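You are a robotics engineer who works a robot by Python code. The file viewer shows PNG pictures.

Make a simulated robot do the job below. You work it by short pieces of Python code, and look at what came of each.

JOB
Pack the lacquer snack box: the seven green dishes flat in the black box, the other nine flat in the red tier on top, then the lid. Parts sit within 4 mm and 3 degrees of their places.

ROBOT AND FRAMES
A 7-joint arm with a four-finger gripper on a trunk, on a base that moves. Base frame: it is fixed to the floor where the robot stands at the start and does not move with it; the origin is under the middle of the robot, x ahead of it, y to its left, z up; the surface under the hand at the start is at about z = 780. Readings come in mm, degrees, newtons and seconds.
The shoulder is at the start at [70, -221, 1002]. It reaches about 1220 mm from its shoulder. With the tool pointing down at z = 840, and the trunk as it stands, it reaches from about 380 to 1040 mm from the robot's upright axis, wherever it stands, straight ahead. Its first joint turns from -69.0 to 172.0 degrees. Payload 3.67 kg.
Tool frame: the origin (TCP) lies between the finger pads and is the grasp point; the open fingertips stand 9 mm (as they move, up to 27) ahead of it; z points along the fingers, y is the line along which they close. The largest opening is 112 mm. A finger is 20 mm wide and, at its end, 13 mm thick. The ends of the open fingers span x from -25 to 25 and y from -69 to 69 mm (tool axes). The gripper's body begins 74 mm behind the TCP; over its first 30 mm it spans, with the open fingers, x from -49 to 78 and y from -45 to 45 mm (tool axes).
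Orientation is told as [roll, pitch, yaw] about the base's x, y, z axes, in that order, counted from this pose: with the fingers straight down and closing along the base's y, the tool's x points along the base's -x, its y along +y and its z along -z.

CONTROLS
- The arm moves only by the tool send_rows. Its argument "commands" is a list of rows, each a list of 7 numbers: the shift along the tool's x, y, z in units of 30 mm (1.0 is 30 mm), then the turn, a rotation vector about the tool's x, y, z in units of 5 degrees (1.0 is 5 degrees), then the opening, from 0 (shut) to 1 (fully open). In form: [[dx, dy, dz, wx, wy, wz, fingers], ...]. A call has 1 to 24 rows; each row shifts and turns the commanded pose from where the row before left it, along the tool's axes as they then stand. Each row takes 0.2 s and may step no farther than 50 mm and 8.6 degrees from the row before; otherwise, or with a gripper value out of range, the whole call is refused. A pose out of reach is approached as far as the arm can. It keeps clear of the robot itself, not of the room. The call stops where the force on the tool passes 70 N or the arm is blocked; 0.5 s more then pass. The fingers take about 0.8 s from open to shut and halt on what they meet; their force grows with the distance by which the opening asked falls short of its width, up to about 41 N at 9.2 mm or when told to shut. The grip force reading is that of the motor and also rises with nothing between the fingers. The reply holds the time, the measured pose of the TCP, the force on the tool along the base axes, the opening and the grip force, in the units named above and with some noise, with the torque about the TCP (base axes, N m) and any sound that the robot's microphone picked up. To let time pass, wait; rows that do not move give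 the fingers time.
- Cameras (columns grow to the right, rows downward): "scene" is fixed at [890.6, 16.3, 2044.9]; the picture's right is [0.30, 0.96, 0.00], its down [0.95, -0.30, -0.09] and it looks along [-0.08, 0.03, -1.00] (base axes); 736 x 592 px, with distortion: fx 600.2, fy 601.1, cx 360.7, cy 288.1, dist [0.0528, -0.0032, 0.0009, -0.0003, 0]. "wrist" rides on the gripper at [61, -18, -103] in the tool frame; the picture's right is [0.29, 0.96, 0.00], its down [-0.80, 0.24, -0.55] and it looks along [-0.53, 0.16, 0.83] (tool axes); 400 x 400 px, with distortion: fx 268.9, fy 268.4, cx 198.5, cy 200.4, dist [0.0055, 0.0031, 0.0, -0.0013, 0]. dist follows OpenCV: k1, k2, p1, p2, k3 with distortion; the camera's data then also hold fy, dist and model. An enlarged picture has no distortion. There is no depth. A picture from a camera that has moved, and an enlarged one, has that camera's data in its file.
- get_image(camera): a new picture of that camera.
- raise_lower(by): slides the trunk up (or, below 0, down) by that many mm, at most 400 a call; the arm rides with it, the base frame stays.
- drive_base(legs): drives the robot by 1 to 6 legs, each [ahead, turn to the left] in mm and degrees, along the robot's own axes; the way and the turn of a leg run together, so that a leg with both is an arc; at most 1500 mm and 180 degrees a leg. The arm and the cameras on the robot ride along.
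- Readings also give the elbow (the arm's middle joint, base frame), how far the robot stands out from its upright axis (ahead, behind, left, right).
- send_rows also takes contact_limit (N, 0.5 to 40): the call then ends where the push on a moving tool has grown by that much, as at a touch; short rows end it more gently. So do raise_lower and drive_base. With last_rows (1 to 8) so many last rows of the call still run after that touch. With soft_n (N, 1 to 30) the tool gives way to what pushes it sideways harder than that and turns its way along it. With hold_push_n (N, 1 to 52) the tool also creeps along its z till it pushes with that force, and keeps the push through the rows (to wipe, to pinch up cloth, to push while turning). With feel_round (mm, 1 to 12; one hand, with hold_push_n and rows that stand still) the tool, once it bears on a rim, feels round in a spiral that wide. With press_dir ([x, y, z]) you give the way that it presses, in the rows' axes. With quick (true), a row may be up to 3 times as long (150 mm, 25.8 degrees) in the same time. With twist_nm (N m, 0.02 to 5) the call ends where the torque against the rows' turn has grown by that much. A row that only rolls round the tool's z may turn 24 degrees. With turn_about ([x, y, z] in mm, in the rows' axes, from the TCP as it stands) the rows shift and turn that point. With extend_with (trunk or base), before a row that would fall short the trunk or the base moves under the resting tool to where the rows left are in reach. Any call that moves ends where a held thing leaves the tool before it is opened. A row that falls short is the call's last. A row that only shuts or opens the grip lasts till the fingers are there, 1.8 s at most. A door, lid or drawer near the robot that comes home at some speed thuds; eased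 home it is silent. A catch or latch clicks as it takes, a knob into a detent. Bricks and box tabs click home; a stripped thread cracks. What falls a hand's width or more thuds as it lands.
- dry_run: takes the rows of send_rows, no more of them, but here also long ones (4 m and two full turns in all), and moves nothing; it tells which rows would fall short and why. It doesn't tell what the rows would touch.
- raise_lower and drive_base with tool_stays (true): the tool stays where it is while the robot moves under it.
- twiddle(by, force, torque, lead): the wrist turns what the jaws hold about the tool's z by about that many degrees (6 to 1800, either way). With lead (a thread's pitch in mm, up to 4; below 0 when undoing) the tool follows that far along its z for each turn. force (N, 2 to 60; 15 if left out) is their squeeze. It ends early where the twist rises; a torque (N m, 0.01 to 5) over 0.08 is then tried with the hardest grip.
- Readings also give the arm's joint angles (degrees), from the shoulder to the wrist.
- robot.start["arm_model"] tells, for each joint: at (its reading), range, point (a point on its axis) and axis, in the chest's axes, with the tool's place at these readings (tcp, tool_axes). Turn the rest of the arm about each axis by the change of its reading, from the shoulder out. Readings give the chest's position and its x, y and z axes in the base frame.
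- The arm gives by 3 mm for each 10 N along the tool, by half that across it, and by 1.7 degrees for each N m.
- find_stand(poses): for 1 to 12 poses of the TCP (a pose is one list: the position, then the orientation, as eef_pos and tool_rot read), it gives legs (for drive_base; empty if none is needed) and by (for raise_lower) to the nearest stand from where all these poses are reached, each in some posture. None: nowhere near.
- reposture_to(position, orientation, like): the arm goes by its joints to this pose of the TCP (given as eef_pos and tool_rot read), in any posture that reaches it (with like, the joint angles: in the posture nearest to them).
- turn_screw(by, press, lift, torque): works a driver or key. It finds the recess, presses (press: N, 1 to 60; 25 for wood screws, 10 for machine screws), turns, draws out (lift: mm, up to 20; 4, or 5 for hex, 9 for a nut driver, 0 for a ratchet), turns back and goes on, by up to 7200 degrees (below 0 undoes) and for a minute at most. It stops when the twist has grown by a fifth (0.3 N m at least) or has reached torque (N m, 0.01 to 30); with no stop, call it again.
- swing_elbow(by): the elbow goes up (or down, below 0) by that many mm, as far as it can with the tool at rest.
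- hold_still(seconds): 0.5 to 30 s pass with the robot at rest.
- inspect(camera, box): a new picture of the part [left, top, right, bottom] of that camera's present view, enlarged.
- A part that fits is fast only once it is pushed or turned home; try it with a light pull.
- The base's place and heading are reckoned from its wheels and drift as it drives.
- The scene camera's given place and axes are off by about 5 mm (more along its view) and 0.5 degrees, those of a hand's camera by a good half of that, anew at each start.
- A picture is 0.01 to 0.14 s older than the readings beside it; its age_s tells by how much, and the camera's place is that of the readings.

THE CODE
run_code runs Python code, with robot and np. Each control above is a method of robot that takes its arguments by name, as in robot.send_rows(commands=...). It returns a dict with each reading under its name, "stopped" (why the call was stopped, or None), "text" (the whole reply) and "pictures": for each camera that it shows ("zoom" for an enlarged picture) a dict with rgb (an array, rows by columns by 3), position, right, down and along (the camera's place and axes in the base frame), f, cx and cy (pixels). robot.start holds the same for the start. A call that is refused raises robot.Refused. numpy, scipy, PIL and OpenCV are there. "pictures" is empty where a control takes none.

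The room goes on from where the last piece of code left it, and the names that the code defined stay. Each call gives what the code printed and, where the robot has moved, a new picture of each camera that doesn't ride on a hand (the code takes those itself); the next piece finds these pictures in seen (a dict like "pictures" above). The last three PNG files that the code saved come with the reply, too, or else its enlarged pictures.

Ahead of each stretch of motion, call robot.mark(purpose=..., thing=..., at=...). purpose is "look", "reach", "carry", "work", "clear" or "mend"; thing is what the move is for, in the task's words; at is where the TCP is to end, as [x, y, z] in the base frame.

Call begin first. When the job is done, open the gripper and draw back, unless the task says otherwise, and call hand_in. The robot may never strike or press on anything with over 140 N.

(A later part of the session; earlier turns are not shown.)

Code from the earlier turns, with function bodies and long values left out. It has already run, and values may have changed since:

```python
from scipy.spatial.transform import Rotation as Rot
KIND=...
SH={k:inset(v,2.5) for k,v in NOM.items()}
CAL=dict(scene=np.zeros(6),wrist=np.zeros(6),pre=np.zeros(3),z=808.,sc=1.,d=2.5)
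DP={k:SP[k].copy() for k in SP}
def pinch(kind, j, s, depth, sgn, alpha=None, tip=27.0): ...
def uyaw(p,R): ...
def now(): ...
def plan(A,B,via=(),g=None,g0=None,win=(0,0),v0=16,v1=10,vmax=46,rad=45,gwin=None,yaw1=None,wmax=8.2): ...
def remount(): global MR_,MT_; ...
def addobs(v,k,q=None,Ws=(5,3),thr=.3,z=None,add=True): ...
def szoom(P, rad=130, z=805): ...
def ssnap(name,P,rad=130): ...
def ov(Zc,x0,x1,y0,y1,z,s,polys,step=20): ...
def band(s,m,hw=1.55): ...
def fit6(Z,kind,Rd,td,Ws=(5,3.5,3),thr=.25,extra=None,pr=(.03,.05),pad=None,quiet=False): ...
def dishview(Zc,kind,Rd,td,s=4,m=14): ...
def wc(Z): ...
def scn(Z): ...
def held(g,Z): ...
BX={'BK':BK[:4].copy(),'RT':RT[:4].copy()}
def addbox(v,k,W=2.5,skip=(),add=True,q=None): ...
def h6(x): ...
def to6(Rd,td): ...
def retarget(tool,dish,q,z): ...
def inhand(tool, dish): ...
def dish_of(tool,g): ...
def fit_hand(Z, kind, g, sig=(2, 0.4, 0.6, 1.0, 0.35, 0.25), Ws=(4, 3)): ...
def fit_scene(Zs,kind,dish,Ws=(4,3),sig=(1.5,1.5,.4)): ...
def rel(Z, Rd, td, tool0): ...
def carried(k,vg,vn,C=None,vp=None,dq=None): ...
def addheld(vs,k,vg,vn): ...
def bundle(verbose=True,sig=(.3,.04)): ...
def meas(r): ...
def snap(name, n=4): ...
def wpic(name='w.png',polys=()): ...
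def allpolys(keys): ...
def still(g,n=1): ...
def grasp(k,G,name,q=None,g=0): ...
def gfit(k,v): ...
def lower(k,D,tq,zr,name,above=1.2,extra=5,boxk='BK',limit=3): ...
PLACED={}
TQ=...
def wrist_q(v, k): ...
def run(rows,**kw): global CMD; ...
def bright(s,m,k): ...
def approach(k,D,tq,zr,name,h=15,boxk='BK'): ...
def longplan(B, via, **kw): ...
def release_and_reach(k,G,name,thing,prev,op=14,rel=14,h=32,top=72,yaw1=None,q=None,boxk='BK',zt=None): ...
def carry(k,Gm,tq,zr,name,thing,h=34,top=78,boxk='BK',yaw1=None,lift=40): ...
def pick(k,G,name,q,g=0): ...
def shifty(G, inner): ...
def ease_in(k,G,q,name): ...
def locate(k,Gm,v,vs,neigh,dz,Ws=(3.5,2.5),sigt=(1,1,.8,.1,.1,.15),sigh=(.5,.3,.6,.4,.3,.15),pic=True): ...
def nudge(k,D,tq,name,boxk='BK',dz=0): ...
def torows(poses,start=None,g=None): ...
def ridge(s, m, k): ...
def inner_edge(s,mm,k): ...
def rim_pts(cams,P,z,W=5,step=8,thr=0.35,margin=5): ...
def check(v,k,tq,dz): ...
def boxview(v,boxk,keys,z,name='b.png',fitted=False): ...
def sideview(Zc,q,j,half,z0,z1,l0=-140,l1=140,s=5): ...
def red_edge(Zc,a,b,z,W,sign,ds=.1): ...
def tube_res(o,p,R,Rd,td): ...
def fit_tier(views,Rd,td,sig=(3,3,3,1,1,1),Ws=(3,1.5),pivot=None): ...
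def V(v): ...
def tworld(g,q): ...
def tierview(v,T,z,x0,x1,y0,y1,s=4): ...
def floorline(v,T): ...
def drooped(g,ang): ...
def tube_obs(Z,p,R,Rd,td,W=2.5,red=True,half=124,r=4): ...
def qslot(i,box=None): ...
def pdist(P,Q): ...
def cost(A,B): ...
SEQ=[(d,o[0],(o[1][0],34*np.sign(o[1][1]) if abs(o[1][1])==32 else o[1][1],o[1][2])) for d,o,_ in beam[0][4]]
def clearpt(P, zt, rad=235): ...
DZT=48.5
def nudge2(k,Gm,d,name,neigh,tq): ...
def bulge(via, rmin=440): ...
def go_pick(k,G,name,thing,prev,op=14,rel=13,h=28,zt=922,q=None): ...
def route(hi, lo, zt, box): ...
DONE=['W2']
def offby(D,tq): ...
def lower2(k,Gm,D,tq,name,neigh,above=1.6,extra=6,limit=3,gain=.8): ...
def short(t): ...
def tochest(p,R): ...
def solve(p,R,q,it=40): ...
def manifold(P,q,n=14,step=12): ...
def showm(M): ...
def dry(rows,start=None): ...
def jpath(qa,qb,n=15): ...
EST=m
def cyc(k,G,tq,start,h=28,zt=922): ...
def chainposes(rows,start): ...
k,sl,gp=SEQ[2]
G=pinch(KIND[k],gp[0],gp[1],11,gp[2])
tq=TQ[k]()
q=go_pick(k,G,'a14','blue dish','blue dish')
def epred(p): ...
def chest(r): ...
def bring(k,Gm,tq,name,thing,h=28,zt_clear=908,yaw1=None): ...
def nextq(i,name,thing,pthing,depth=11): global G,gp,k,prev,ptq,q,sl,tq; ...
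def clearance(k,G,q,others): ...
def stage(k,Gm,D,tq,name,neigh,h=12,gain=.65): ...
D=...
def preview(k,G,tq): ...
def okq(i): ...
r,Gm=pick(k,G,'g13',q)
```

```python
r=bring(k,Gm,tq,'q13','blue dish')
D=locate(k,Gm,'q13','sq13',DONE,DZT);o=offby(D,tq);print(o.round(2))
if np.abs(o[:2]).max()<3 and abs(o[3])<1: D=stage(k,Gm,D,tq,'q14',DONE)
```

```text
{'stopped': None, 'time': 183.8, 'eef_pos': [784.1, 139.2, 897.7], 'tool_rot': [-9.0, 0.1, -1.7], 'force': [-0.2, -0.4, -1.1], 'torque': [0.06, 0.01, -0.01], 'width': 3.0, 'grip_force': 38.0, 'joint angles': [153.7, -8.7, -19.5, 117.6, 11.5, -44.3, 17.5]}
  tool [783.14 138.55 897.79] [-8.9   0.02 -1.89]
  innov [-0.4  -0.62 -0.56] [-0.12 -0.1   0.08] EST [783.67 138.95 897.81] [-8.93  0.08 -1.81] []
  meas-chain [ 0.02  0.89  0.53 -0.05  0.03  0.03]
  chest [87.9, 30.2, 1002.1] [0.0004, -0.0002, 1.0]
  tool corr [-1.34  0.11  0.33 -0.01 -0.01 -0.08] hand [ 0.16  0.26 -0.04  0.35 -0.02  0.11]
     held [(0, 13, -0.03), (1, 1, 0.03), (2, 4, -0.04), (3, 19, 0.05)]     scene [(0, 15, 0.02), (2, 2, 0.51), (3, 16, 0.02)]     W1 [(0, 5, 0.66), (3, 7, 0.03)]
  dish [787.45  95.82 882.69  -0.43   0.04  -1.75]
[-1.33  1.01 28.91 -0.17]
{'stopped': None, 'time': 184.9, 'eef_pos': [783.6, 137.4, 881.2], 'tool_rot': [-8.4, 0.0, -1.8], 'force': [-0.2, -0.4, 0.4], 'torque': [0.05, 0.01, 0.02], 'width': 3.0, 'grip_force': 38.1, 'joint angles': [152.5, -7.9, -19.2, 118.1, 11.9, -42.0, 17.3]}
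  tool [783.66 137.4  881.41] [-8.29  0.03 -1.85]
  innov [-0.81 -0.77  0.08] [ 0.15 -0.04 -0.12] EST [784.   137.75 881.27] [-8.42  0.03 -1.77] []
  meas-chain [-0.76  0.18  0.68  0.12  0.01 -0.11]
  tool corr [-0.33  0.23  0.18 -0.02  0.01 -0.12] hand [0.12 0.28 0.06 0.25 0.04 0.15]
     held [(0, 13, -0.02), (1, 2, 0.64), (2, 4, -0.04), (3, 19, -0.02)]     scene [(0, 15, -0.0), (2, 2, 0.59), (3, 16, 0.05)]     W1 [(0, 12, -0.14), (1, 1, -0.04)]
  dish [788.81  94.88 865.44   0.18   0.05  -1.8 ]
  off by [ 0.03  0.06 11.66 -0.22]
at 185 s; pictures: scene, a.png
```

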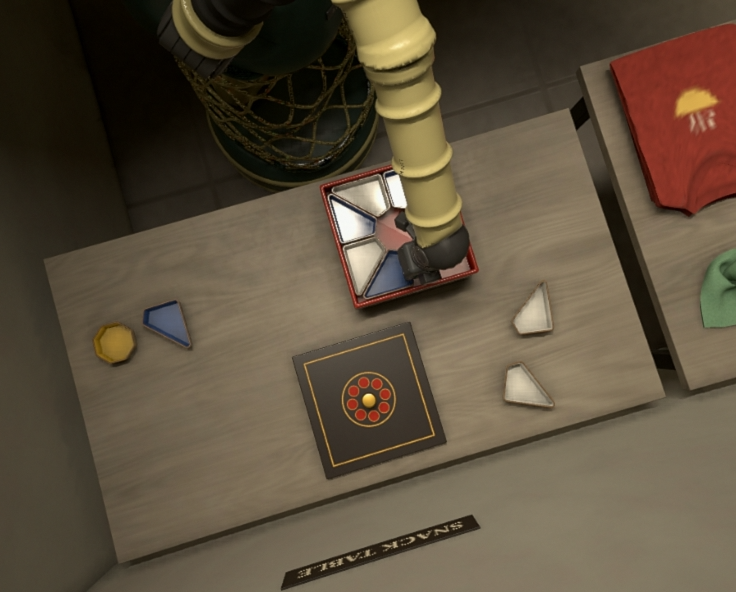

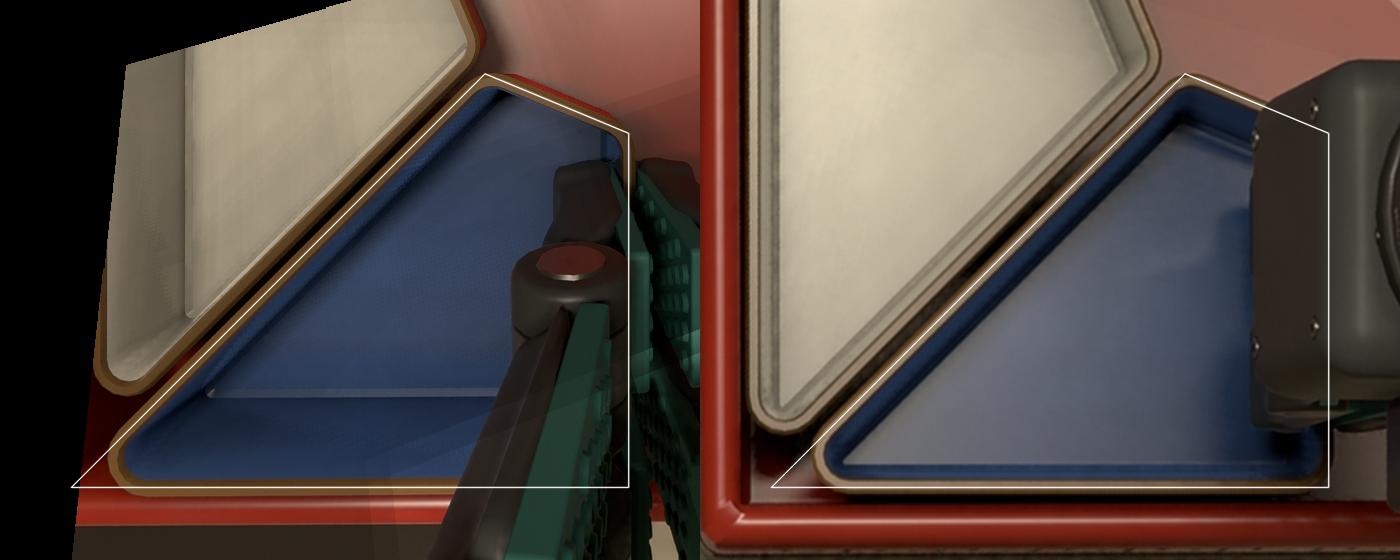

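```python
D=lower2(k,Gm,D,tq,'q15',DONE,gain=.6);okq(5)
```

```text
{'stopped': "stopped in row 6: the force on the tool changed by as much as was asked; the commanded pose now lies on the row's line, as far along as the tool got", 'time': 186.6, 'eef_pos': [784.5, 137.0, 870.7], 'tool_rot': [-8.4, -0.1, -1.8], 'force': [0.0, -0.2, -0.1], 'torque': [0.04, 0.01, -0.02], 'width': 3.0, 'grip_force': 37.1, 'joint angles': [151.6, -7.6, -19.1, 118.3, 12.0, -40.9, 17.3]}
  tool [785.65 137.55 871.92] [-8.34 -0.09 -1.81]
  innov [ 1.21 -0.47  5.05] [ 0.22 -0.08 -0.17] EST [784.43 137.53 871.31] [-8.49 -0.05 -1.71] []
  meas-chain [ 0.82  0.07  0.    0.28 -0.05 -0.22]
  rows 9 of them slow 6
  tool corr [-0.49  0.63  0.28 -0.01  0.   -0.09] hand [0.17 0.28 0.11 0.3  0.04 0.11]
     held [(0, 13, 0.01), (1, 1, 0.01), (2, 4, -0.02), (3, 19, -0.02)]     scene [(0, 14, 0.05), (2, 2, 0.9), (3, 16, 0.07)]     W1 [(0, 12, -0.09), (1, 1, -0.12)]
  dish [789.15  95.04 855.63   0.06  -0.04  -1.67]
  off by [ 0.37  0.23  1.86 -0.08]
W4 pick [1074.  316.  821.] 19 place [768. 201. 870.] 43 13 13 every row is in reach
at 187 s; pictures: scene, a.png
```

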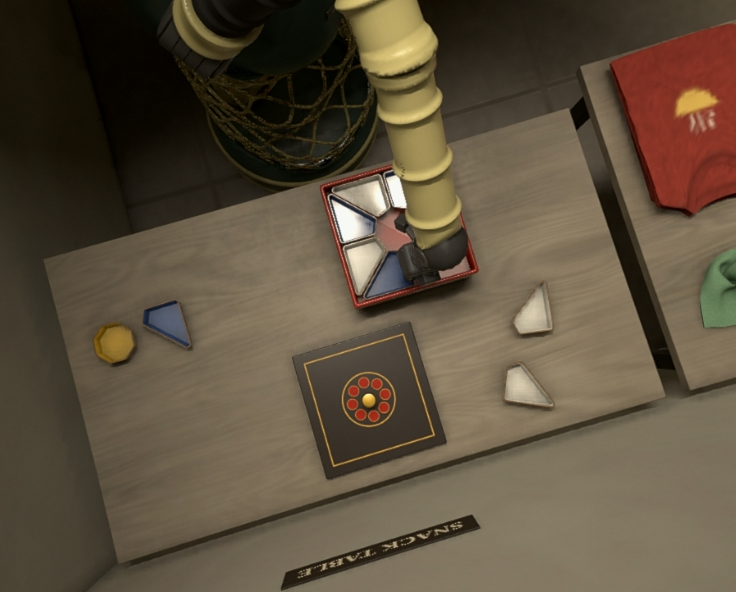

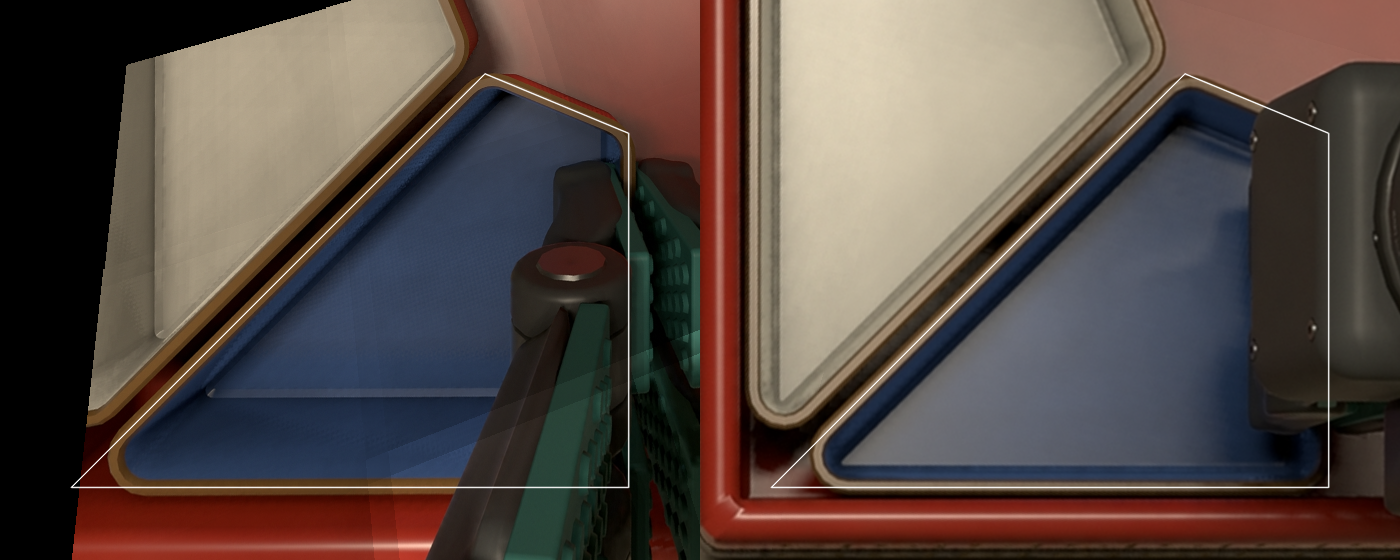

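```python
nextq(5,'a17','white dish','blue dish')
```

```text
{'stopped': None, 'time': 187.2, 'eef_pos': [784.8, 136.8, 870.6], 'tool_rot': [-8.8, 0.1, -1.8], 'force': [0.8, -0.3, 0.3], 'torque': [0.0, -0.04, 0.01], 'width': 12.6, 'grip_force': 0.1, 'joint angles': [151.4, -7.8, -19.2, 118.0, 11.9, -41.3, 17.4]}
  tool [783.79 137.44 869.95] [-8.81  0.15 -1.87]
  innov [-0.13 -0.41 -1.04] [-0.31  0.19 -0.12] EST [784.37 137.36 870.88] [-8.62  0.02 -1.76] []
  meas-chain [ 0.03 -0.08 -1.04 -0.15  0.18 -0.25]
{'stopped': None, 'time': 190.3, 'eef_pos': [1071.7, 321.1, 849.0], 'tool_rot': [-8.7, -0.1, 19.3], 'force': [0.7, -0.5, -0.4], 'torque': [0.04, 0.01, 0.0], 'width': 13.9, 'grip_force': 0.0, 'joint angles': [122.3, 2.0, -15.5, 60.3, 3.7, -64.4, 8.0]}
  tool [1070.77  319.49  847.27] [-8.72  0.04 19.29]
  innov [-1.57  1.34  0.17] [ 0.03 -0.07 -0.01] EST [1071.52  320.06  848.11] [-8.71 -0.01 19.3 ] []
  meas-chain [-0.92  0.6  -0.55  0.05  0.   -0.19]
  short of aim [-0.7  0.  -0.7]
  wrist sees W4 [-0.27 -0.23  0.37] [3 2 7 7] 0.15
  chest [87.8, 30.3, 1002.1] [0.0003, -0.0001, 1.0]
    W2 off its place by [-0.18 -0.58 -0.33] [12  2  7 11] 0.17
    B1 off its place by [-0.23  0.34  0.37] [4 7 2 9] 0.27
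    B3 off its place by [-1.17  0.09 -0.22] [11  7  2 12] 0.18
    W1 off its place by [ 0.07 -0.11 -0.01] [10  1  7 11] 0.06
    B4 off its place by [ 0.48 -0.33 -0.33] [11  7  2 12] 0.17
at 190 s; pictures: scene, w.png
```

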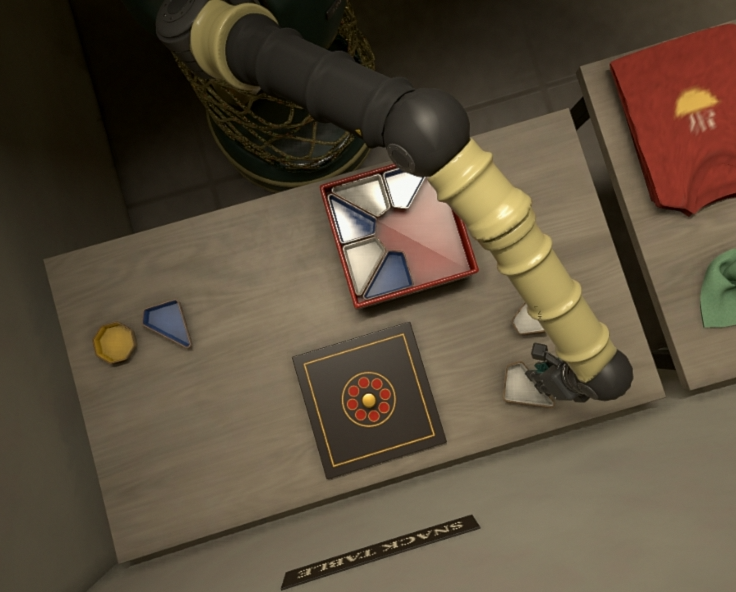

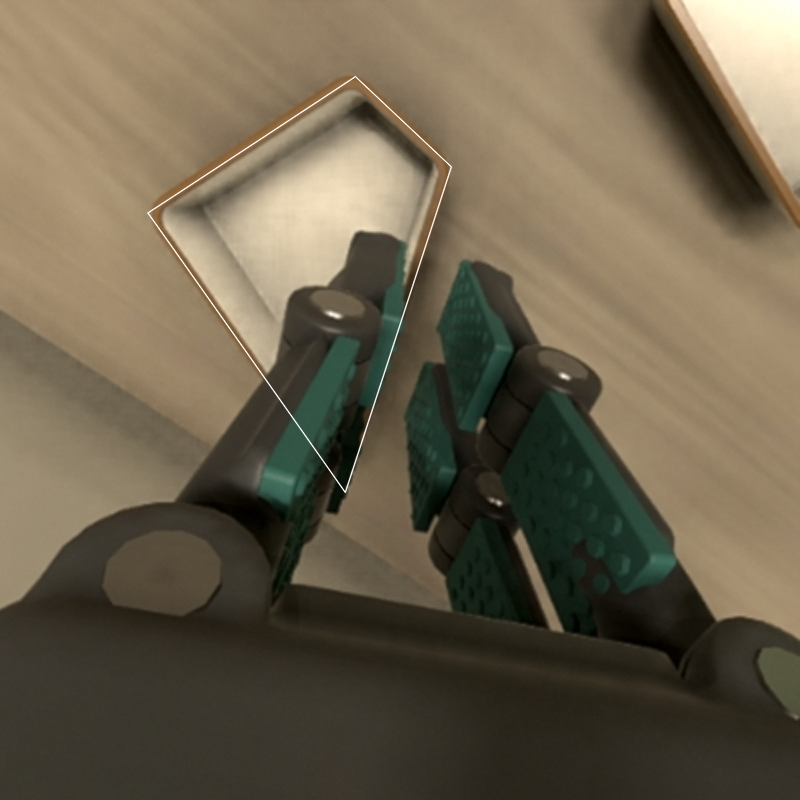

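```python
def pickbring(g,n1,n2,thing):
    global Gm,D,r
    r,Gm=pick(k,G,g,q);chest(r)
    dv=G[1].T@(Gm[0]-G[0]);da=np.degrees(Rot.from_matrix(G[1].T@Gm[1]).magnitude())
    if np.abs(dv).max()>2.5 or da>1.5 or not 2<r['width']<4.5: print('grip off');wpic('w.png',allpolys([k]));return
    r=bring(k,Gm,tq,n1,thing)
    D=locate(k,Gm,n1,'s'+n1,DONE,DZT);o=offby(D,tq);print(o.round(2))
    if np.abs(o[:2]).max()<3 and abs(o[3])<1: D=stage(k,Gm,D,tq,n2,DONE)
pickbring('g14','q16','q17','white dish')
```

```text
{'stopped': None, 'time': 192.0, 'eef_pos': [1074.5, 315.0, 819.6], 'tool_rot': [-8.6, 0.2, 19.7], 'force': [-0.3, 0.5, -0.1], 'torque': [0.04, 0.01, 0.0], 'width': 3.1, 'grip_force': 37.2, 'joint angles': [120.8, 2.5, -15.2, 60.7, 3.6, -62.2, 7.4]}
  tool [1075.28  315.74  819.75] [-8.62  0.06 19.79]
  innov [ 1.75 -0.36 -1.41] [ 0.04  0.15 -0.  ] EST [1074.09  315.53  820.32] [-8.65  0.07 19.75] []
  meas-chain [ 1.09  0.02 -2.    0.09  0.17 -0.19]
g14 W4g [1086.26  288.07  -25.26] d [0. 0. 0.] n [5 2 7 6] e 0.07
   moved by [ 0.09 -0.43  0.37]
   grip vs plan [-0.55 -0.08  0.79] [-0.05  0.07 -0.02]
sg14 W4g [1086.58  288.4   -25.17] d [0.32 0.34 0.09] n [ 3  2  7 11] e 0.04
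  chest [88.0, 30.2, 1002.1] [0.0005, -0.0001, 1.0]
{'stopped': None, 'time': 195.1, 'eef_pos': [767.5, 200.8, 896.3], 'tool_rot': [-8.6, 0.2, 43.6], 'force': [-0.2, -0.1, -1.3], 'torque': [0.03, 0.01, -0.01], 'width': 3.1, 'grip_force': 37.8, 'joint angles': [156.5, -4.6, -8.3, 118.4, -1.9, -37.5, -8.8]}
  tool [767.28 198.45 896.97] [-8.79  0.23 43.62]
  innov [-1.63 -2.7   0.84] [-0.15  0.02  0.25] EST [767.68 200.1  896.49] [-8.67  0.19 43.55] []
  meas-chain [-1.58 -1.62 -0.13 -0.08  0.12  0.07]
  chest [87.9, 30.2, 1002.3] [0.0004, -0.0001, 1.0]
  tool corr [-0.49 -0.15  0.24 -0.04 -0.    0.02] hand [ 0.1   0.21  0.04  0.3   0.13 -0.08]
     held [(0, 1, -0.04), (1, 4, -0.02), (2, 11, -0.05), (3, 11, 0.0)]     scene [(0, 5, 0.49), (1, 2, 0.27), (2, 9, 0.13), (3, 15, 0.04)]     B4 [(0, 5, -0.01), (1, 7, -0.23)]
  dish [789.2  179.84 881.76  -0.45  -0.03  -1.37]
[-1.97 -1.43 27.99  0.22]
{'stopped': None, 'time': 196.0, 'eef_pos': [769.3, 201.6, 879.9], 'tool_rot': [-8.5, -0.2, 43.7], 'force': [0.1, -0.3, -1.7], 'torque': [0.02, 0.03, 0.02], 'width': 3.1, 'grip_force': 37.7, 'joint angles': [155.1, -4.2, -8.2, 118.7, -1.8, -35.4, -8.7]}
  tool [770.25 202.05 880.39] [-8.48 -0.25 43.6 ]
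  innov [ 0.75  0.86 -0.52] [-0.03 -0.2   0.24] EST [769.42 201.43 880.39] [-8.41 -0.17 43.54] []
  meas-chain [-0.57 -0.3  -0.8  -0.08 -0.09  0.24]
  tool corr [ 0.13  0.43  0.11 -0.02 -0.02  0.03] hand [-0.02  0.25  0.03  0.47  0.05 -0.04]
     held [(0, 1, 0.05), (1, 4, -0.05), (2, 11, 0.03), (3, 11, -0.17)]     scene [(0, 6, 0.45), (1, 2, 0.18), (2, 9, 0.04), (3, 15, 0.07)]     B4 [(0, 3, 0.12), (1, 7, 0.05)]
  dish [791.61 181.95 865.49  -0.06  -0.3   -1.42]
  off by [ 0.45  0.68 11.72  0.17]
at 196 s; pictures: scene, a.png
```

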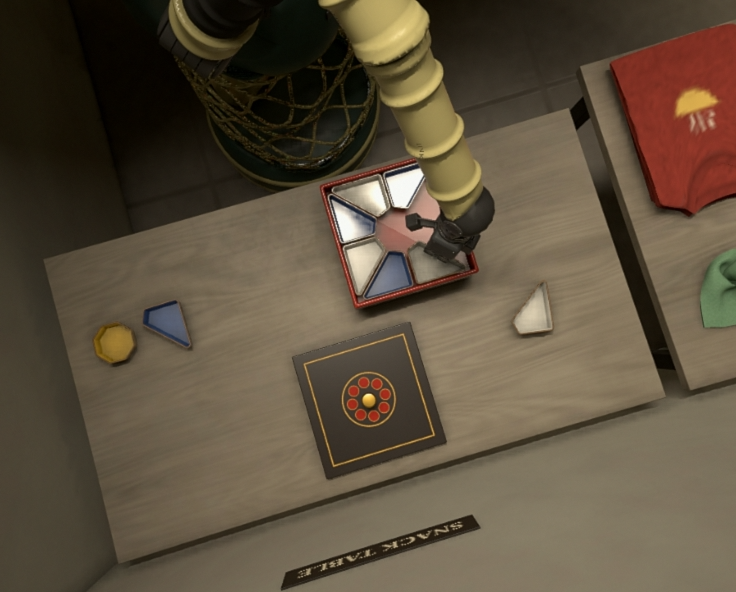

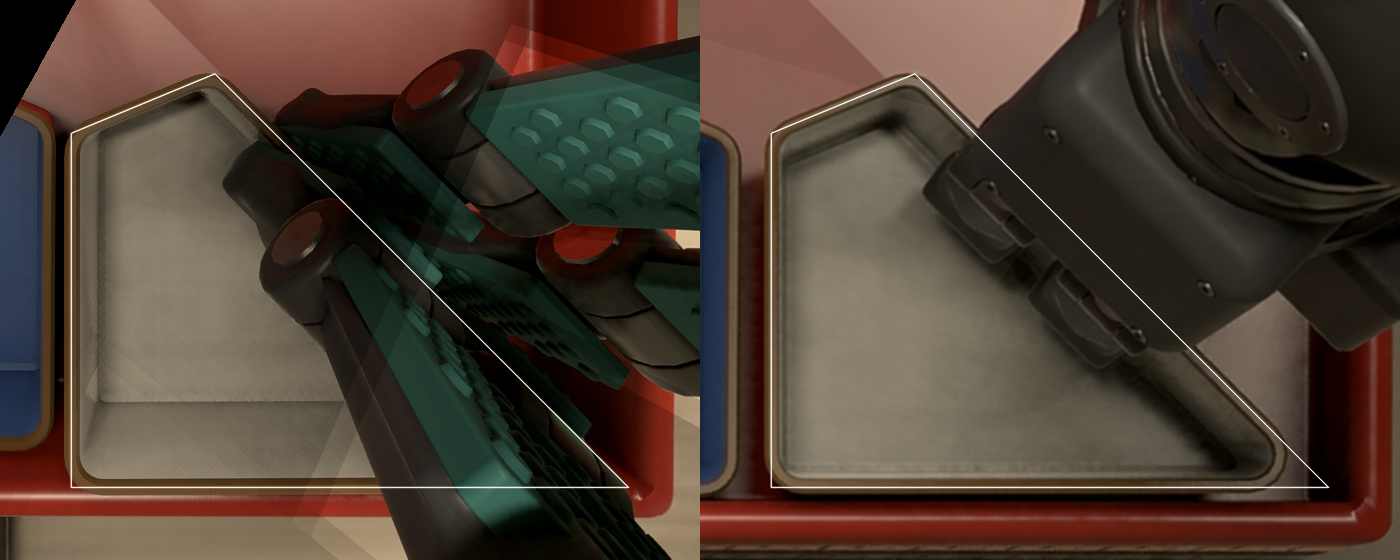

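```python
D=lower2(k,Gm,D,tq,'q18',DONE,gain=.6);okq(6)
```

```text
{'stopped': "stopped in row 7: the force on the tool changed by as much as was asked; the commanded pose now lies on the row's line, as far along as the tool got", 'time': 197.8, 'eef_pos': [770.1, 202.0, 870.4], 'tool_rot': [-8.3, -0.1, 43.2], 'force': [-0.1, 0.4, -0.9], 'torque': [0.01, 0.04, 0.01], 'width': 3.1, 'grip_force': 37.6, 'joint angles': [154.0, -4.1, -8.3, 118.8, -1.6, -34.4, -8.4]}
  tool [769.93 201.56 870.26] [-8.28 -0.12 43.2 ]
  innov [0.75 0.74 4.73] [-0.01 -0.18 -0.23] EST [769.61 201.38 870.33] [-8.22 -0.05 43.33] []
  meas-chain [-0.17  0.03  0.   -0.08 -0.17 -0.1 ]
  rows 9 of them slow 6
  tool corr [ 0.13  0.07 -0.42 -0.01 -0.01  0.  ] hand [-0.    0.25  0.41  0.17  0.07 -0.01]
     held [(0, 1, -0.02), (1, 4, -0.03), (2, 11, 0.0), (3, 11, -0.0)]     scene [(0, 6, 0.58), (1, 2, 0.31), (2, 9, 0.02), (3, 7, 0.11)]     B4 [(0, 2, 0.04), (1, 7, 0.03)]
  dish [791.7  181.4  854.28   0.21   0.14  -1.68]
  off by [ 0.53  0.13  0.5  -0.1 ]
W3 pick [989. 346. 821.] 79 place [706. 221. 870.] 88 12 13 every row is in reach
at 198 s; pictures: scene, a.png
```

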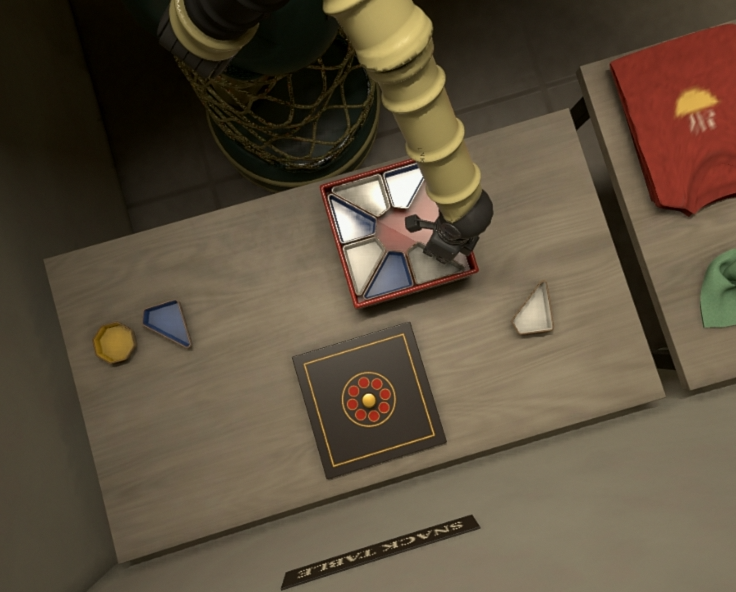

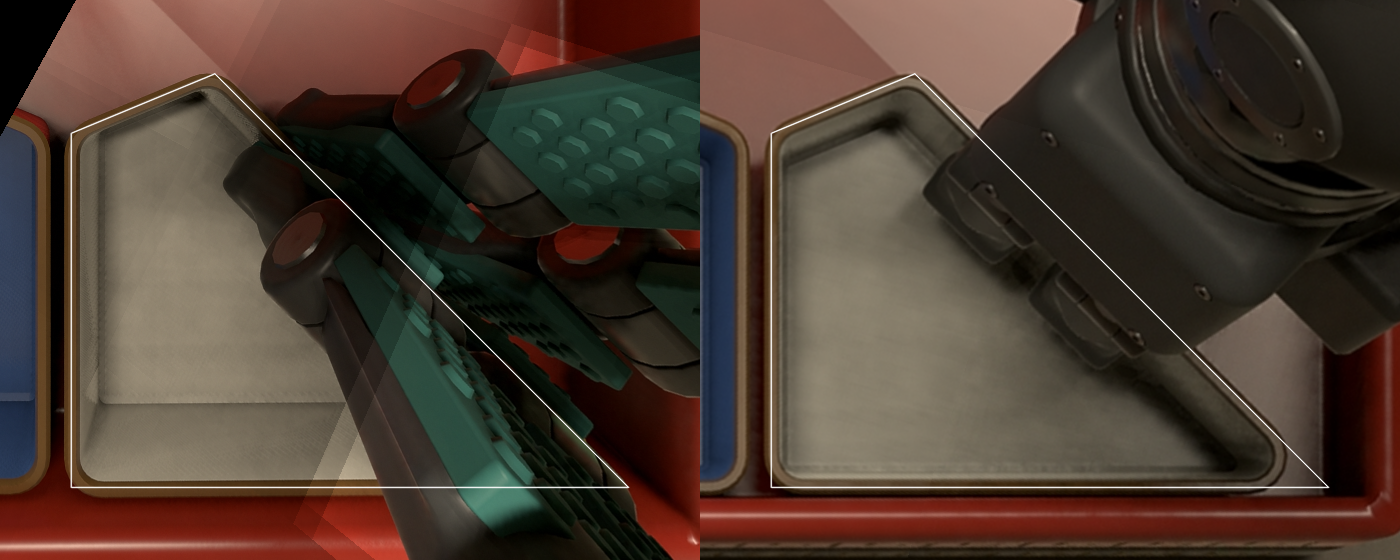

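```python
nextq(6,'a18','white dish','white dish')
```

```text
{'stopped': None, 'time': 198.4, 'eef_pos': [770.4, 201.8, 870.2], 'tool_rot': [-8.3, -0.1, 43.2], 'force': [-0.4, -0.3, 0.6], 'torque': [0.0, -0.01, 0.01], 'width': 12.8, 'grip_force': 0.0, 'joint angles': [154.0, -4.0, -8.3, 118.8, -1.7, -34.4, -8.4]}
  tool [770.19 201.38 870.05] [-8.25 -0.11 43.19]
  innov [ 0.69  0.21 -0.2 ] [-0.   -0.08 -0.13] EST [769.89 201.47 870.25] [-8.24 -0.07 43.27] []
  meas-chain [ 0.11 -0.17 -0.2  -0.07 -0.16 -0.11]
{'stopped': None, 'time': 201.2, 'eef_pos': [991.8, 344.7, 849.7], 'tool_rot': [8.6, 0.2, 79.2], 'force': [0.0, -0.5, 0.7], 'torque': [-0.01, -0.02, -0.03], 'width': 13.8, 'grip_force': 0.1, 'joint angles': [127.7, 14.4, 6.2, 69.0, -8.8, -65.5, -42.8]}
  tool [993.87 344.39 851.  ] [ 8.66  0.21 79.23]
  innov [-0.31 -0.31  0.3 ] [-0.08  0.14 -0.01] EST [992.9  344.61 850.29] [ 8.6   0.18 79.22] []
  meas-chain [-0.49 -0.74  0.45 -0.15  0.04 -0.04]
  short of aim [-0.4 -1.   1.5]
  wrist sees W3 [ 0.02 -0.07 -0.02] [12  1  3  2] 0.07
  chest [87.9, 30.2, 1002.3] [0.0003, -0.0002, 1.0]
    W2 off its place by [-0.18 -0.58 -0.33] [] 9
    B1 off its place by [ 0.04 -0.32 -0.06] [5 0 0 5] 0.01
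    B3 off its place by [-1.53 -0.06 -0.17] [11  7  2] 0.06
    W1 off its place by [-0.06 -0.14 -0.15] [ 9  2  7 11] 0.04
    B4 off its place by [ 0.42  0.11 -0.23] [11  7  2 12] 0.11
    W4 off its place by [ 0.61 -0.34 -0.4 ] [0 0 7 3] 0.04
at 201 s; pictures: scene, w.png
```

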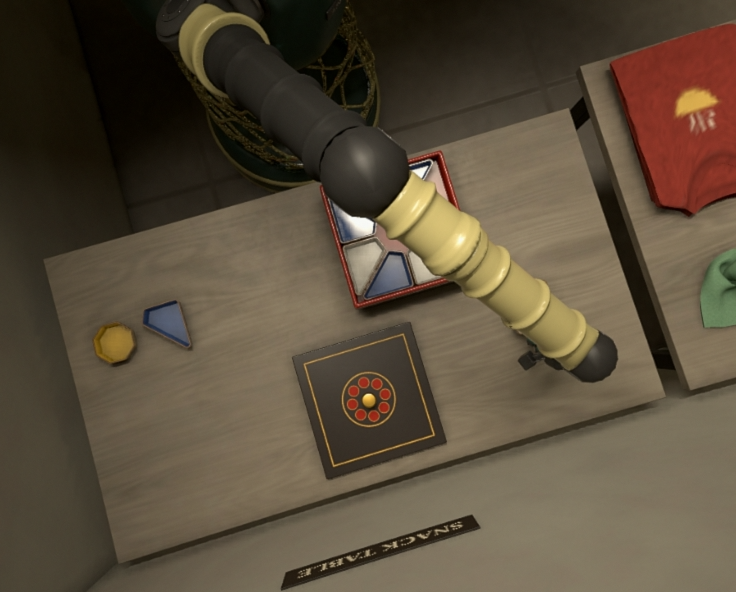

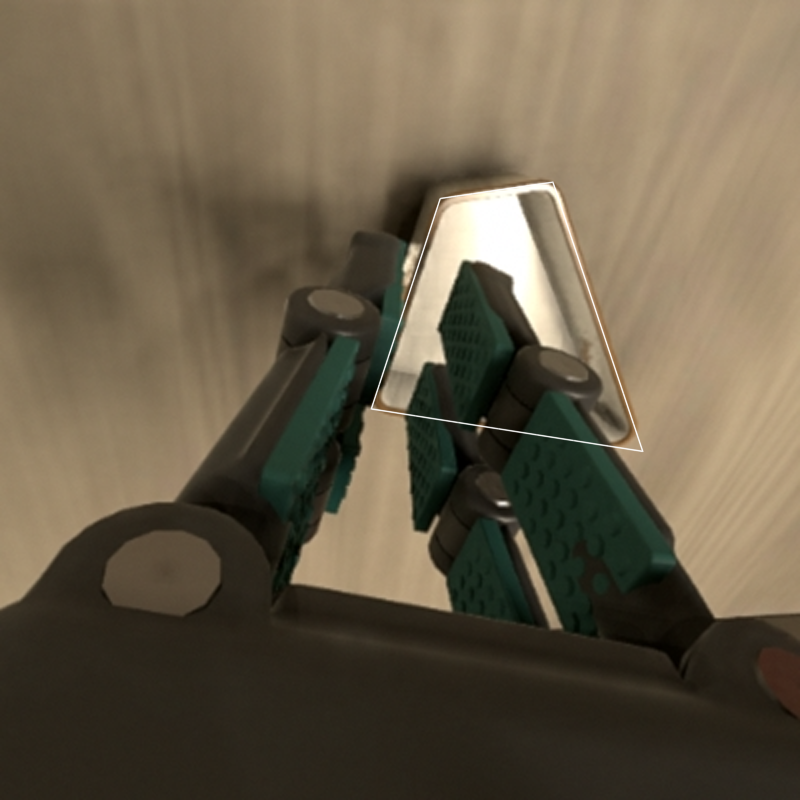

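```python
PLACED['B1']=TQ['B1']()+[-.05,-.16,-.11];PLACED['W2']=TQ['W2']()+[-.25,-.35,.05];PLACED['B3']=TQ['B3']()+[-.9,.08,-.3]
pickbring('g15','q19','q20','white dish')
```

```text
{'stopped': None, 'time': 202.8, 'eef_pos': [990.1, 346.8, 820.0], 'tool_rot': [8.6, -0.2, 79.2], 'force': [-0.6, 0.5, 1.2], 'torque': [-0.02, -0.02, 0.02], 'width': 3.1, 'grip_force': 37.6, 'joint angles': [126.2, 14.6, 6.4, 70.1, -8.8, -62.5, -42.9]}
  tool [990.19 346.85 820.53] [ 8.68 -0.28 79.14]
  innov [ 0.98  0.53 -0.83] [ 0.22 -0.1   0.11] EST [989.69 346.58 820.64] [ 8.67 -0.13 79.12] []
  meas-chain [ 0.56 -0.21 -0.44  0.09 -0.1   0.08]
g15 W3g [948.36 360.24  79.08] d [0. 0. 0.] n [11  1  2  1] e 0.06
   moved by [0.59 0.44 0.  ]
   grip vs plan [ 0.25 -0.07  0.44] [ 0.03 -0.12 -0.05]
sg15 W3g [948.36 360.24  79.08] d [0. 0. 0.] n [0 0 0 3] e 9
  chest [88.0, 30.2, 1002.3] [0.0005, -0.0002, 1.0]
{'stopped': None, 'time': 205.9, 'eef_pos': [706.5, 218.9, 897.8], 'tool_rot': [8.8, -0.1, 88.2], 'force': [0.4, -0.4, -1.1], 'torque': [-0.01, -0.04, 0.0], 'width': 3.1, 'grip_force': 38.1, 'joint angles': [157.9, 14.0, 3.8, 119.4, -12.2, -46.2, -40.9]}
  tool [707.75 219.03 897.12] [ 8.69 -0.07 88.11]
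  innov [ 0.58 -1.53  0.38] [-0.06  0.08 -0.33] EST [707.   219.27 897.38] [ 8.72 -0.1  88.24] []
  meas-chain [ 0.68 -2.08  0.1  -0.07  0.03 -0.31]
  chest [87.9, 30.2, 1001.9] [0.0004, -0.0002, 1.0]
  tool corr [ 0.46 -0.22 -1.03  0.   -0.03 -0.03] hand [-0.03 -0.03  0.02 -0.12 -0.05 -0.05]
     held [(0, 19, -0.01), (1, 2, -1.81), (2, 2, -0.4), (3, 1, -0.03)]     scene [(0, 2, -0.64), (1, 3, -0.77), (2, 2, -0.93)]     W2 [(2, 3, 0.17)]     B1 [(0, 8, -0.06), (1, 4, 0.1), (2, 2, 0.02), (3, 1, -0.91)]     W4 [(0, 2, 0.07), (1, 1, 0.23)]
  dish [664.51 226.   881.06   0.04   0.14  88.22]
[ 1.36 -1.59 27.29 -0.19]
{'stopped': None, 'time': 207.0, 'eef_pos': [705.9, 223.0, 881.9], 'tool_rot': [8.7, -0.2, 88.7], 'force': [0.0, 0.2, -1.4], 'torque': [0.02, -0.02, 0.03], 'width': 3.1, 'grip_force': 37.3, 'joint angles': [156.4, 13.8, 4.1, 119.7, -12.5, -44.4, -41.0]}
  tool [706.9  221.07 881.69] [ 8.73 -0.12 88.55]
  innov [ 0.3   1.63 -0.41] [0.09 0.13 0.25] EST [706.26 221.27 881.99] [ 8.65 -0.12 88.5 ] []
  meas-chain [ 0.87 -0.16 -0.38  0.03  0.14  0.04]
  tool corr [-0.32  0.04 -0.64  0.   -0.02  0.03] hand [ 0.1  -0.07 -0.11 -0.13  0.04 -0.06]
     held [(0, 19, 0.02), (1, 1, 0.05), (2, 3, -1.1), (3, 1, 0.03)]     scene [(0, 2, 1.16), (1, 3, -0.04), (2, 1, -0.08)]     W2 [(2, 2, 0.52)]     B1 [(0, 6, -0.07), (1, 2, -0.32), (2, 2, -0.0), (3, 11, -0.11)]
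  dish [663.02 227.88 866.15  -0.04   0.09  88.57]
  off by [-0.13  0.29 12.37  0.15]
at 207 s; pictures: scene, a.png
```

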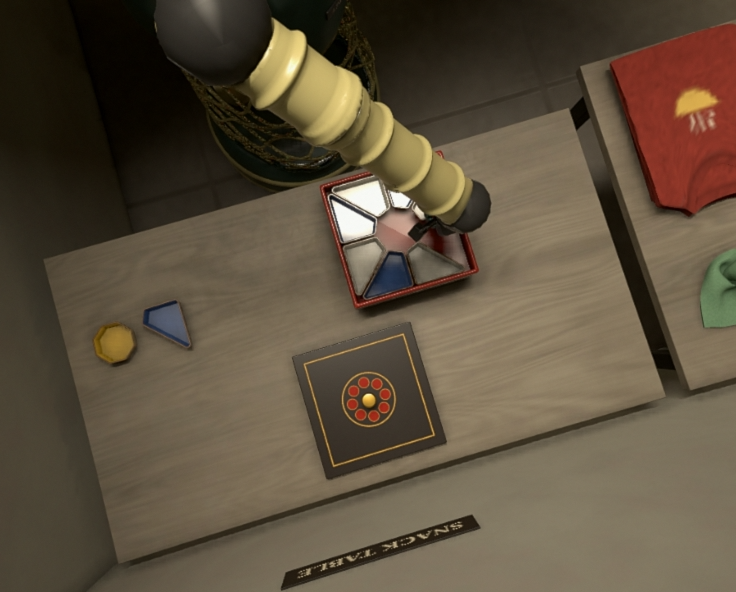

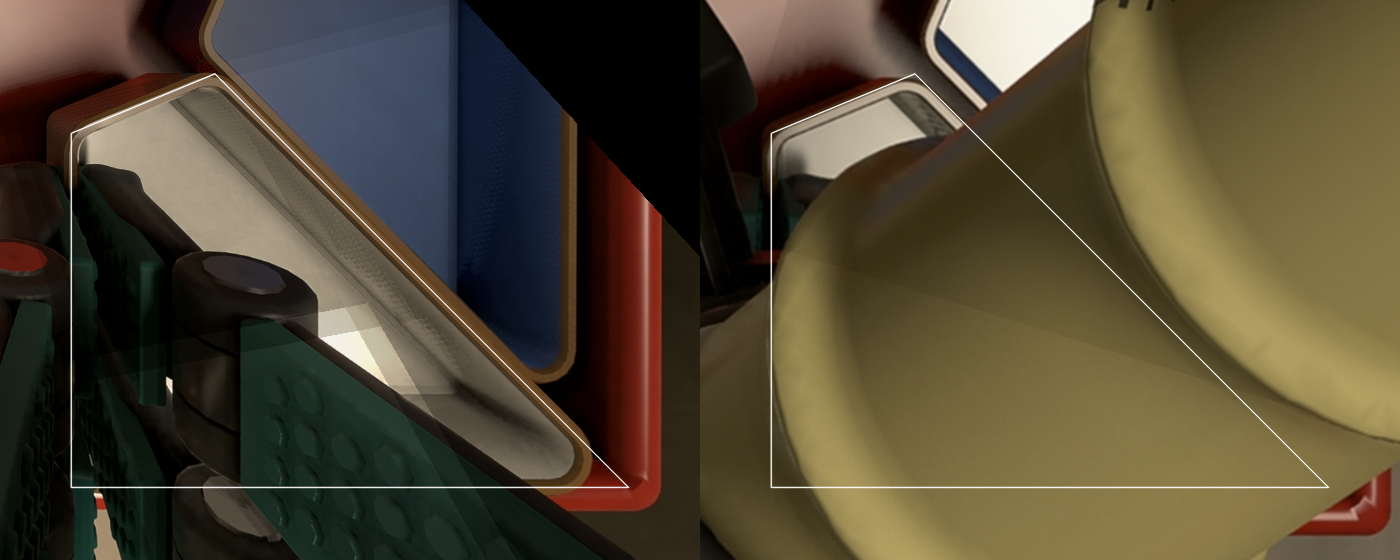

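```python
D=lower2(k,Gm,D,tq,'q21',['B1'],gain=.6)
print(SH[KIND['B2']],SH[KIND['W3']],SH[KIND['OC']])
```

```text
{'stopped': "stopped in row 7: the force on the tool changed by as much as was asked; the commanded pose now lies on the row's line, as far along as the tool got", 'time': 208.9, 'eef_pos': [705.7, 221.3, 869.0], 'tool_rot': [8.6, -0.2, 88.6], 'force': [0.2, 0.3, 0.4], 'torque': [0.02, -0.05, -0.03], 'width': 3.1, 'grip_force': 37.5, 'joint angles': [155.3, 13.8, 4.0, 120.1, -12.7, -42.9, -40.9]}
  tool [707.73 220.88 870.55] [ 8.62 -0.23 88.52]
  innov [0.42 0.07 3.29] [0.06 0.05 0.15] EST [706.49 221.05 869.77] [ 8.58 -0.18 88.48] []
  meas-chain [ 1.12 -0.86  0.    0.05  0.12  0.06]
  rows 9 of them slow 6
  tool corr [0.42 0.14 0.06 0.01 0.01 0.03] hand [-0.01 -0.09 -0.05 -0.14 -0.01 -0.06]
     held [(0, 19, 0.03), (1, 1, 0.01), (2, 3, -1.19), (3, 1, 0.0)]     scene [(0, 2, 0.15), (1, 3, -0.1), (2, 2, -0.69)]     B1 [(1, 1, -0.19), (2, 2, 0.03), (3, 12, -0.01)]
  dish [664.04 227.91 854.55   0.08   0.06  88.53]
  off by [0.89 0.32 0.77 0.11]
[[ 31.49407952 -70.71895435]
 [ 31.49407952  40.74551174]
 [-39.33547389  40.74551174]
 [-51.23716426  12.01228943]] [[ 31.49407952  70.71895435]
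 [-51.23716426 -12.01228943]
 [-39.33547389 -40.74551174]
 [ 31.49407952 -40.74551174]] [[ 42.2940195    0.        ]
 [ 29.90638799  29.90638799]
 [  0.          42.2940195 ]
 [-29.90638799  29.90638799]
 [-42.2940195    0.        ]
 [-29.90638799 -29.90638799]
 [ -0.         -42.2940195 ]
 [ 29.90638799 -29.90638799]]
at 209 s; pictures: scene, a.png
```

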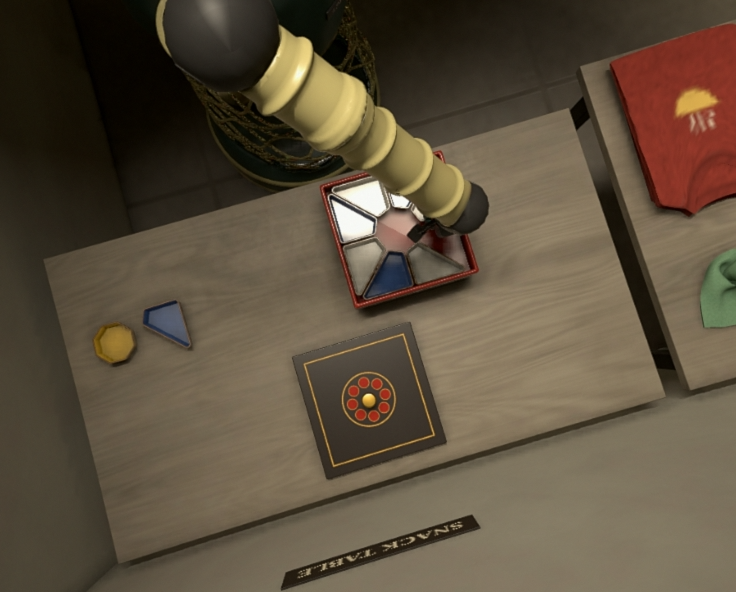

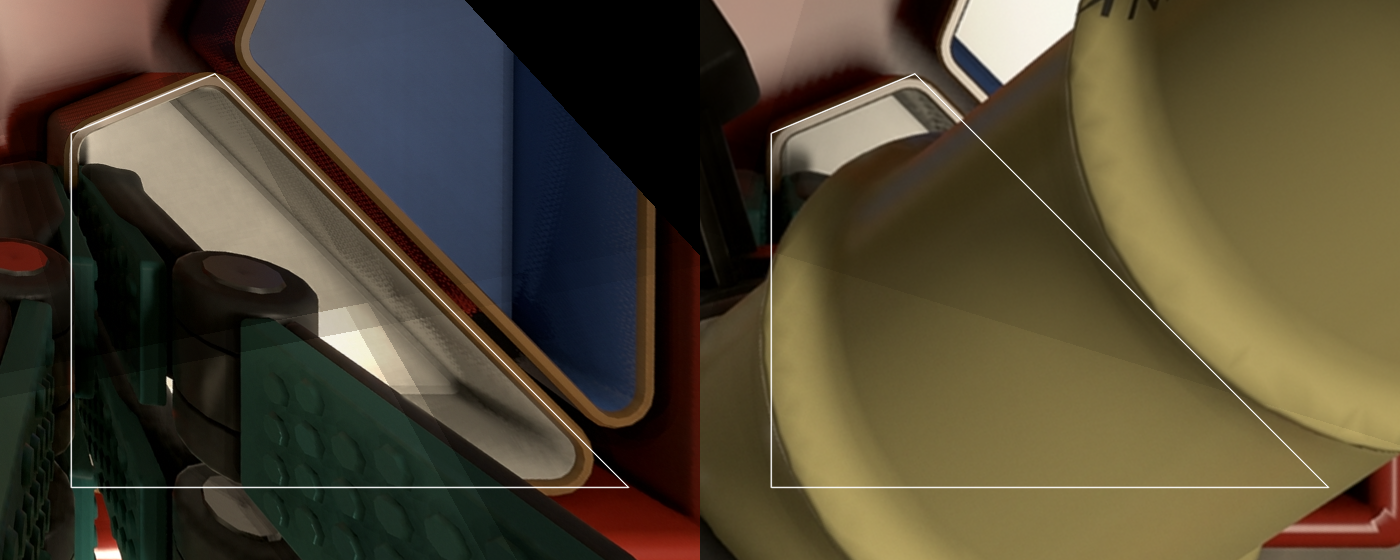

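```python
print(SEQ[7])
preview('B2',pinch(KIND['B2'],1,-34,5,1),TQ['B2']())
preview('B2',pinch(KIND['B2'],1,-34,5,-1),TQ['B2']())
preview('B2',pinch(KIND['B2'],3,42,5,1),TQ['B2']())
preview('B2',pinch(KIND['B2'],3,42,5,-1),TQ['B2']())
print(DP['B2'],DP['OC'])
for G_ in [pinch(KIND['B2'],1,-34,5,1),pinch(KIND['B2'],3,42,5,1)]: clearance('B2',G_,DP['B2'],['OC'])
```

```text
('B2', 2, (1, np.int64(-34), 1))
B2 pick [ 690. -369.  827.] 90 place [705. 221. 876.] 88 19 19 every row is in reach
B2 pick [ 690. -369.  827.] -90 place [705. 221. 876.] -92 28 19 would fall short: row 18, 19, 20, 21, 22, 23, 24 (row 18: joint 7 at its end (1 is at the shoulder); short by 14.0 mm and 0.0 degrees; another posture of the arm reaches the last pose; with extend_with the robot looks for a place from which the rows are in reach)
B2 pick [ 754. -388.  827.] -135 place [769. 201. 876.] -137 33 19 would fall short: row 19 (row 19: the arm would meet the robot's body; short by 33.0 mm and 0.0 degrees; another posture of the arm reaches the last pose; with extend_with the robot looks for a place from which the rows are in reach)
B2 pick [ 754. -388.  827.] 45 place [769. 201. 876.] 43 19 19 every row is in reach
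[ 734.00710908 -364.14990552   89.53606307] [ 739.2341125  -479.50848484 -115.89443015]
  clear of OC 46
  clear of OC 21
at 209 s; pictures: scene
```

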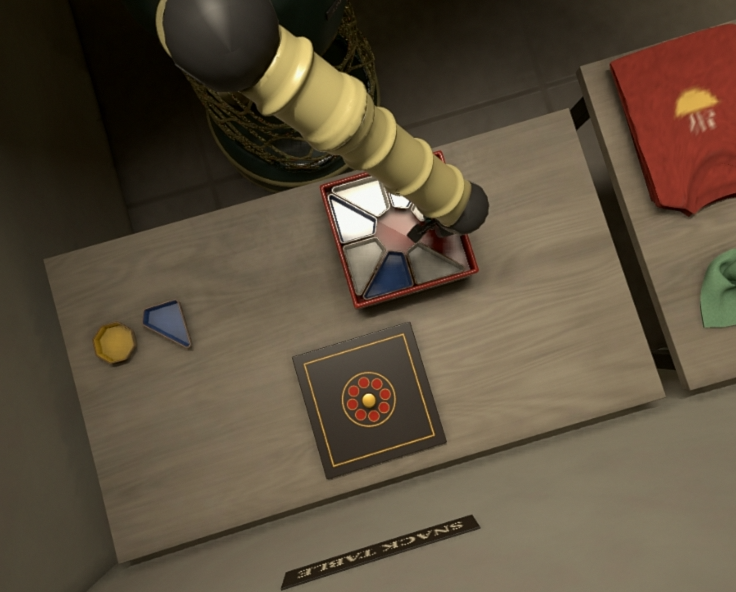

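```python
nextq(7,'a19','blue dish','white dish',depth=5)
```

```text
{'stopped': None, 'time': 209.4, 'eef_pos': [705.0, 222.1, 868.9], 'tool_rot': [8.6, -0.2, 88.6], 'force': [0.3, 0.2, -0.5], 'torque': [0.01, -0.02, -0.03], 'width': 13.0, 'grip_force': 0.1, 'joint angles': [155.3, 13.8, 4.0, 120.2, -12.7, -42.8, -40.9]}
  tool [705.76 222.25 869.01] [ 8.66 -0.27 88.52]
  innov [-1.11  1.12 -0.82] [0.06 0.05 0.08] EST [706.03 221.52 869.43] [ 8.6  -0.2  88.51] []
  meas-chain [-0.22  0.23 -0.82  0.07  0.14  0.07]
{'stopped': None, 'time': 213.7, 'eef_pos': [685.0, -369.1, 852.3], 'tool_rot': [-8.6, -0.1, 89.6], 'force': [0.4, 0.1, 0.4], 'torque': [-0.04, 0.02, 0.02], 'width': 13.7, 'grip_force': 0.1, 'joint angles': [169.6, 17.3, -75.7, 133.3, 29.4, -23.1, -153.1]}
  tool [ 686.11 -369.81  852.07] [-8.69 -0.24 89.49]
  innov [-0.88 -0.34 -0.55] [ 0.17  0.05 -0.03] EST [ 685.64 -369.42  852.24] [-8.65 -0.15 89.55] []
  meas-chain [-0.31 -0.77 -1.26  0.21  0.16 -0.01]
  short of aim [-0.  -0.3 -2.5]
  wrist sees B2 [ 0.46 -1.26  0.28] [ 8  0  0 12] 0.06
  chest [87.9, 30.1, 1001.7] [0.0004, -0.0002, 1.0]
    W2 off its place by [-0.35 -0.38  0.13] [12  2  7 11] 0.06
    B1 off its place by [-0.05 -0.17 -0.1 ] [11  7  2 12] 0.08
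    B3 off its place by [-0.82  0.14 -0.3 ] [11  7  2 12] 0.09
    W1 off its place by [ 0.08 -0.15 -0.25] [12  2  7 11] 0.1
    B4 off its place by [ 0.18  0.12 -0.24] [11  7  2 12] 0.09
    W4 off its place by [ 1.07 -0.26 -0.13] [12  2  7  2] 0.04
    W3 off its place by [0.26 0.55 0.25] [12  2  7 11] 0.11
at 214 s; pictures: scene, w.png
```

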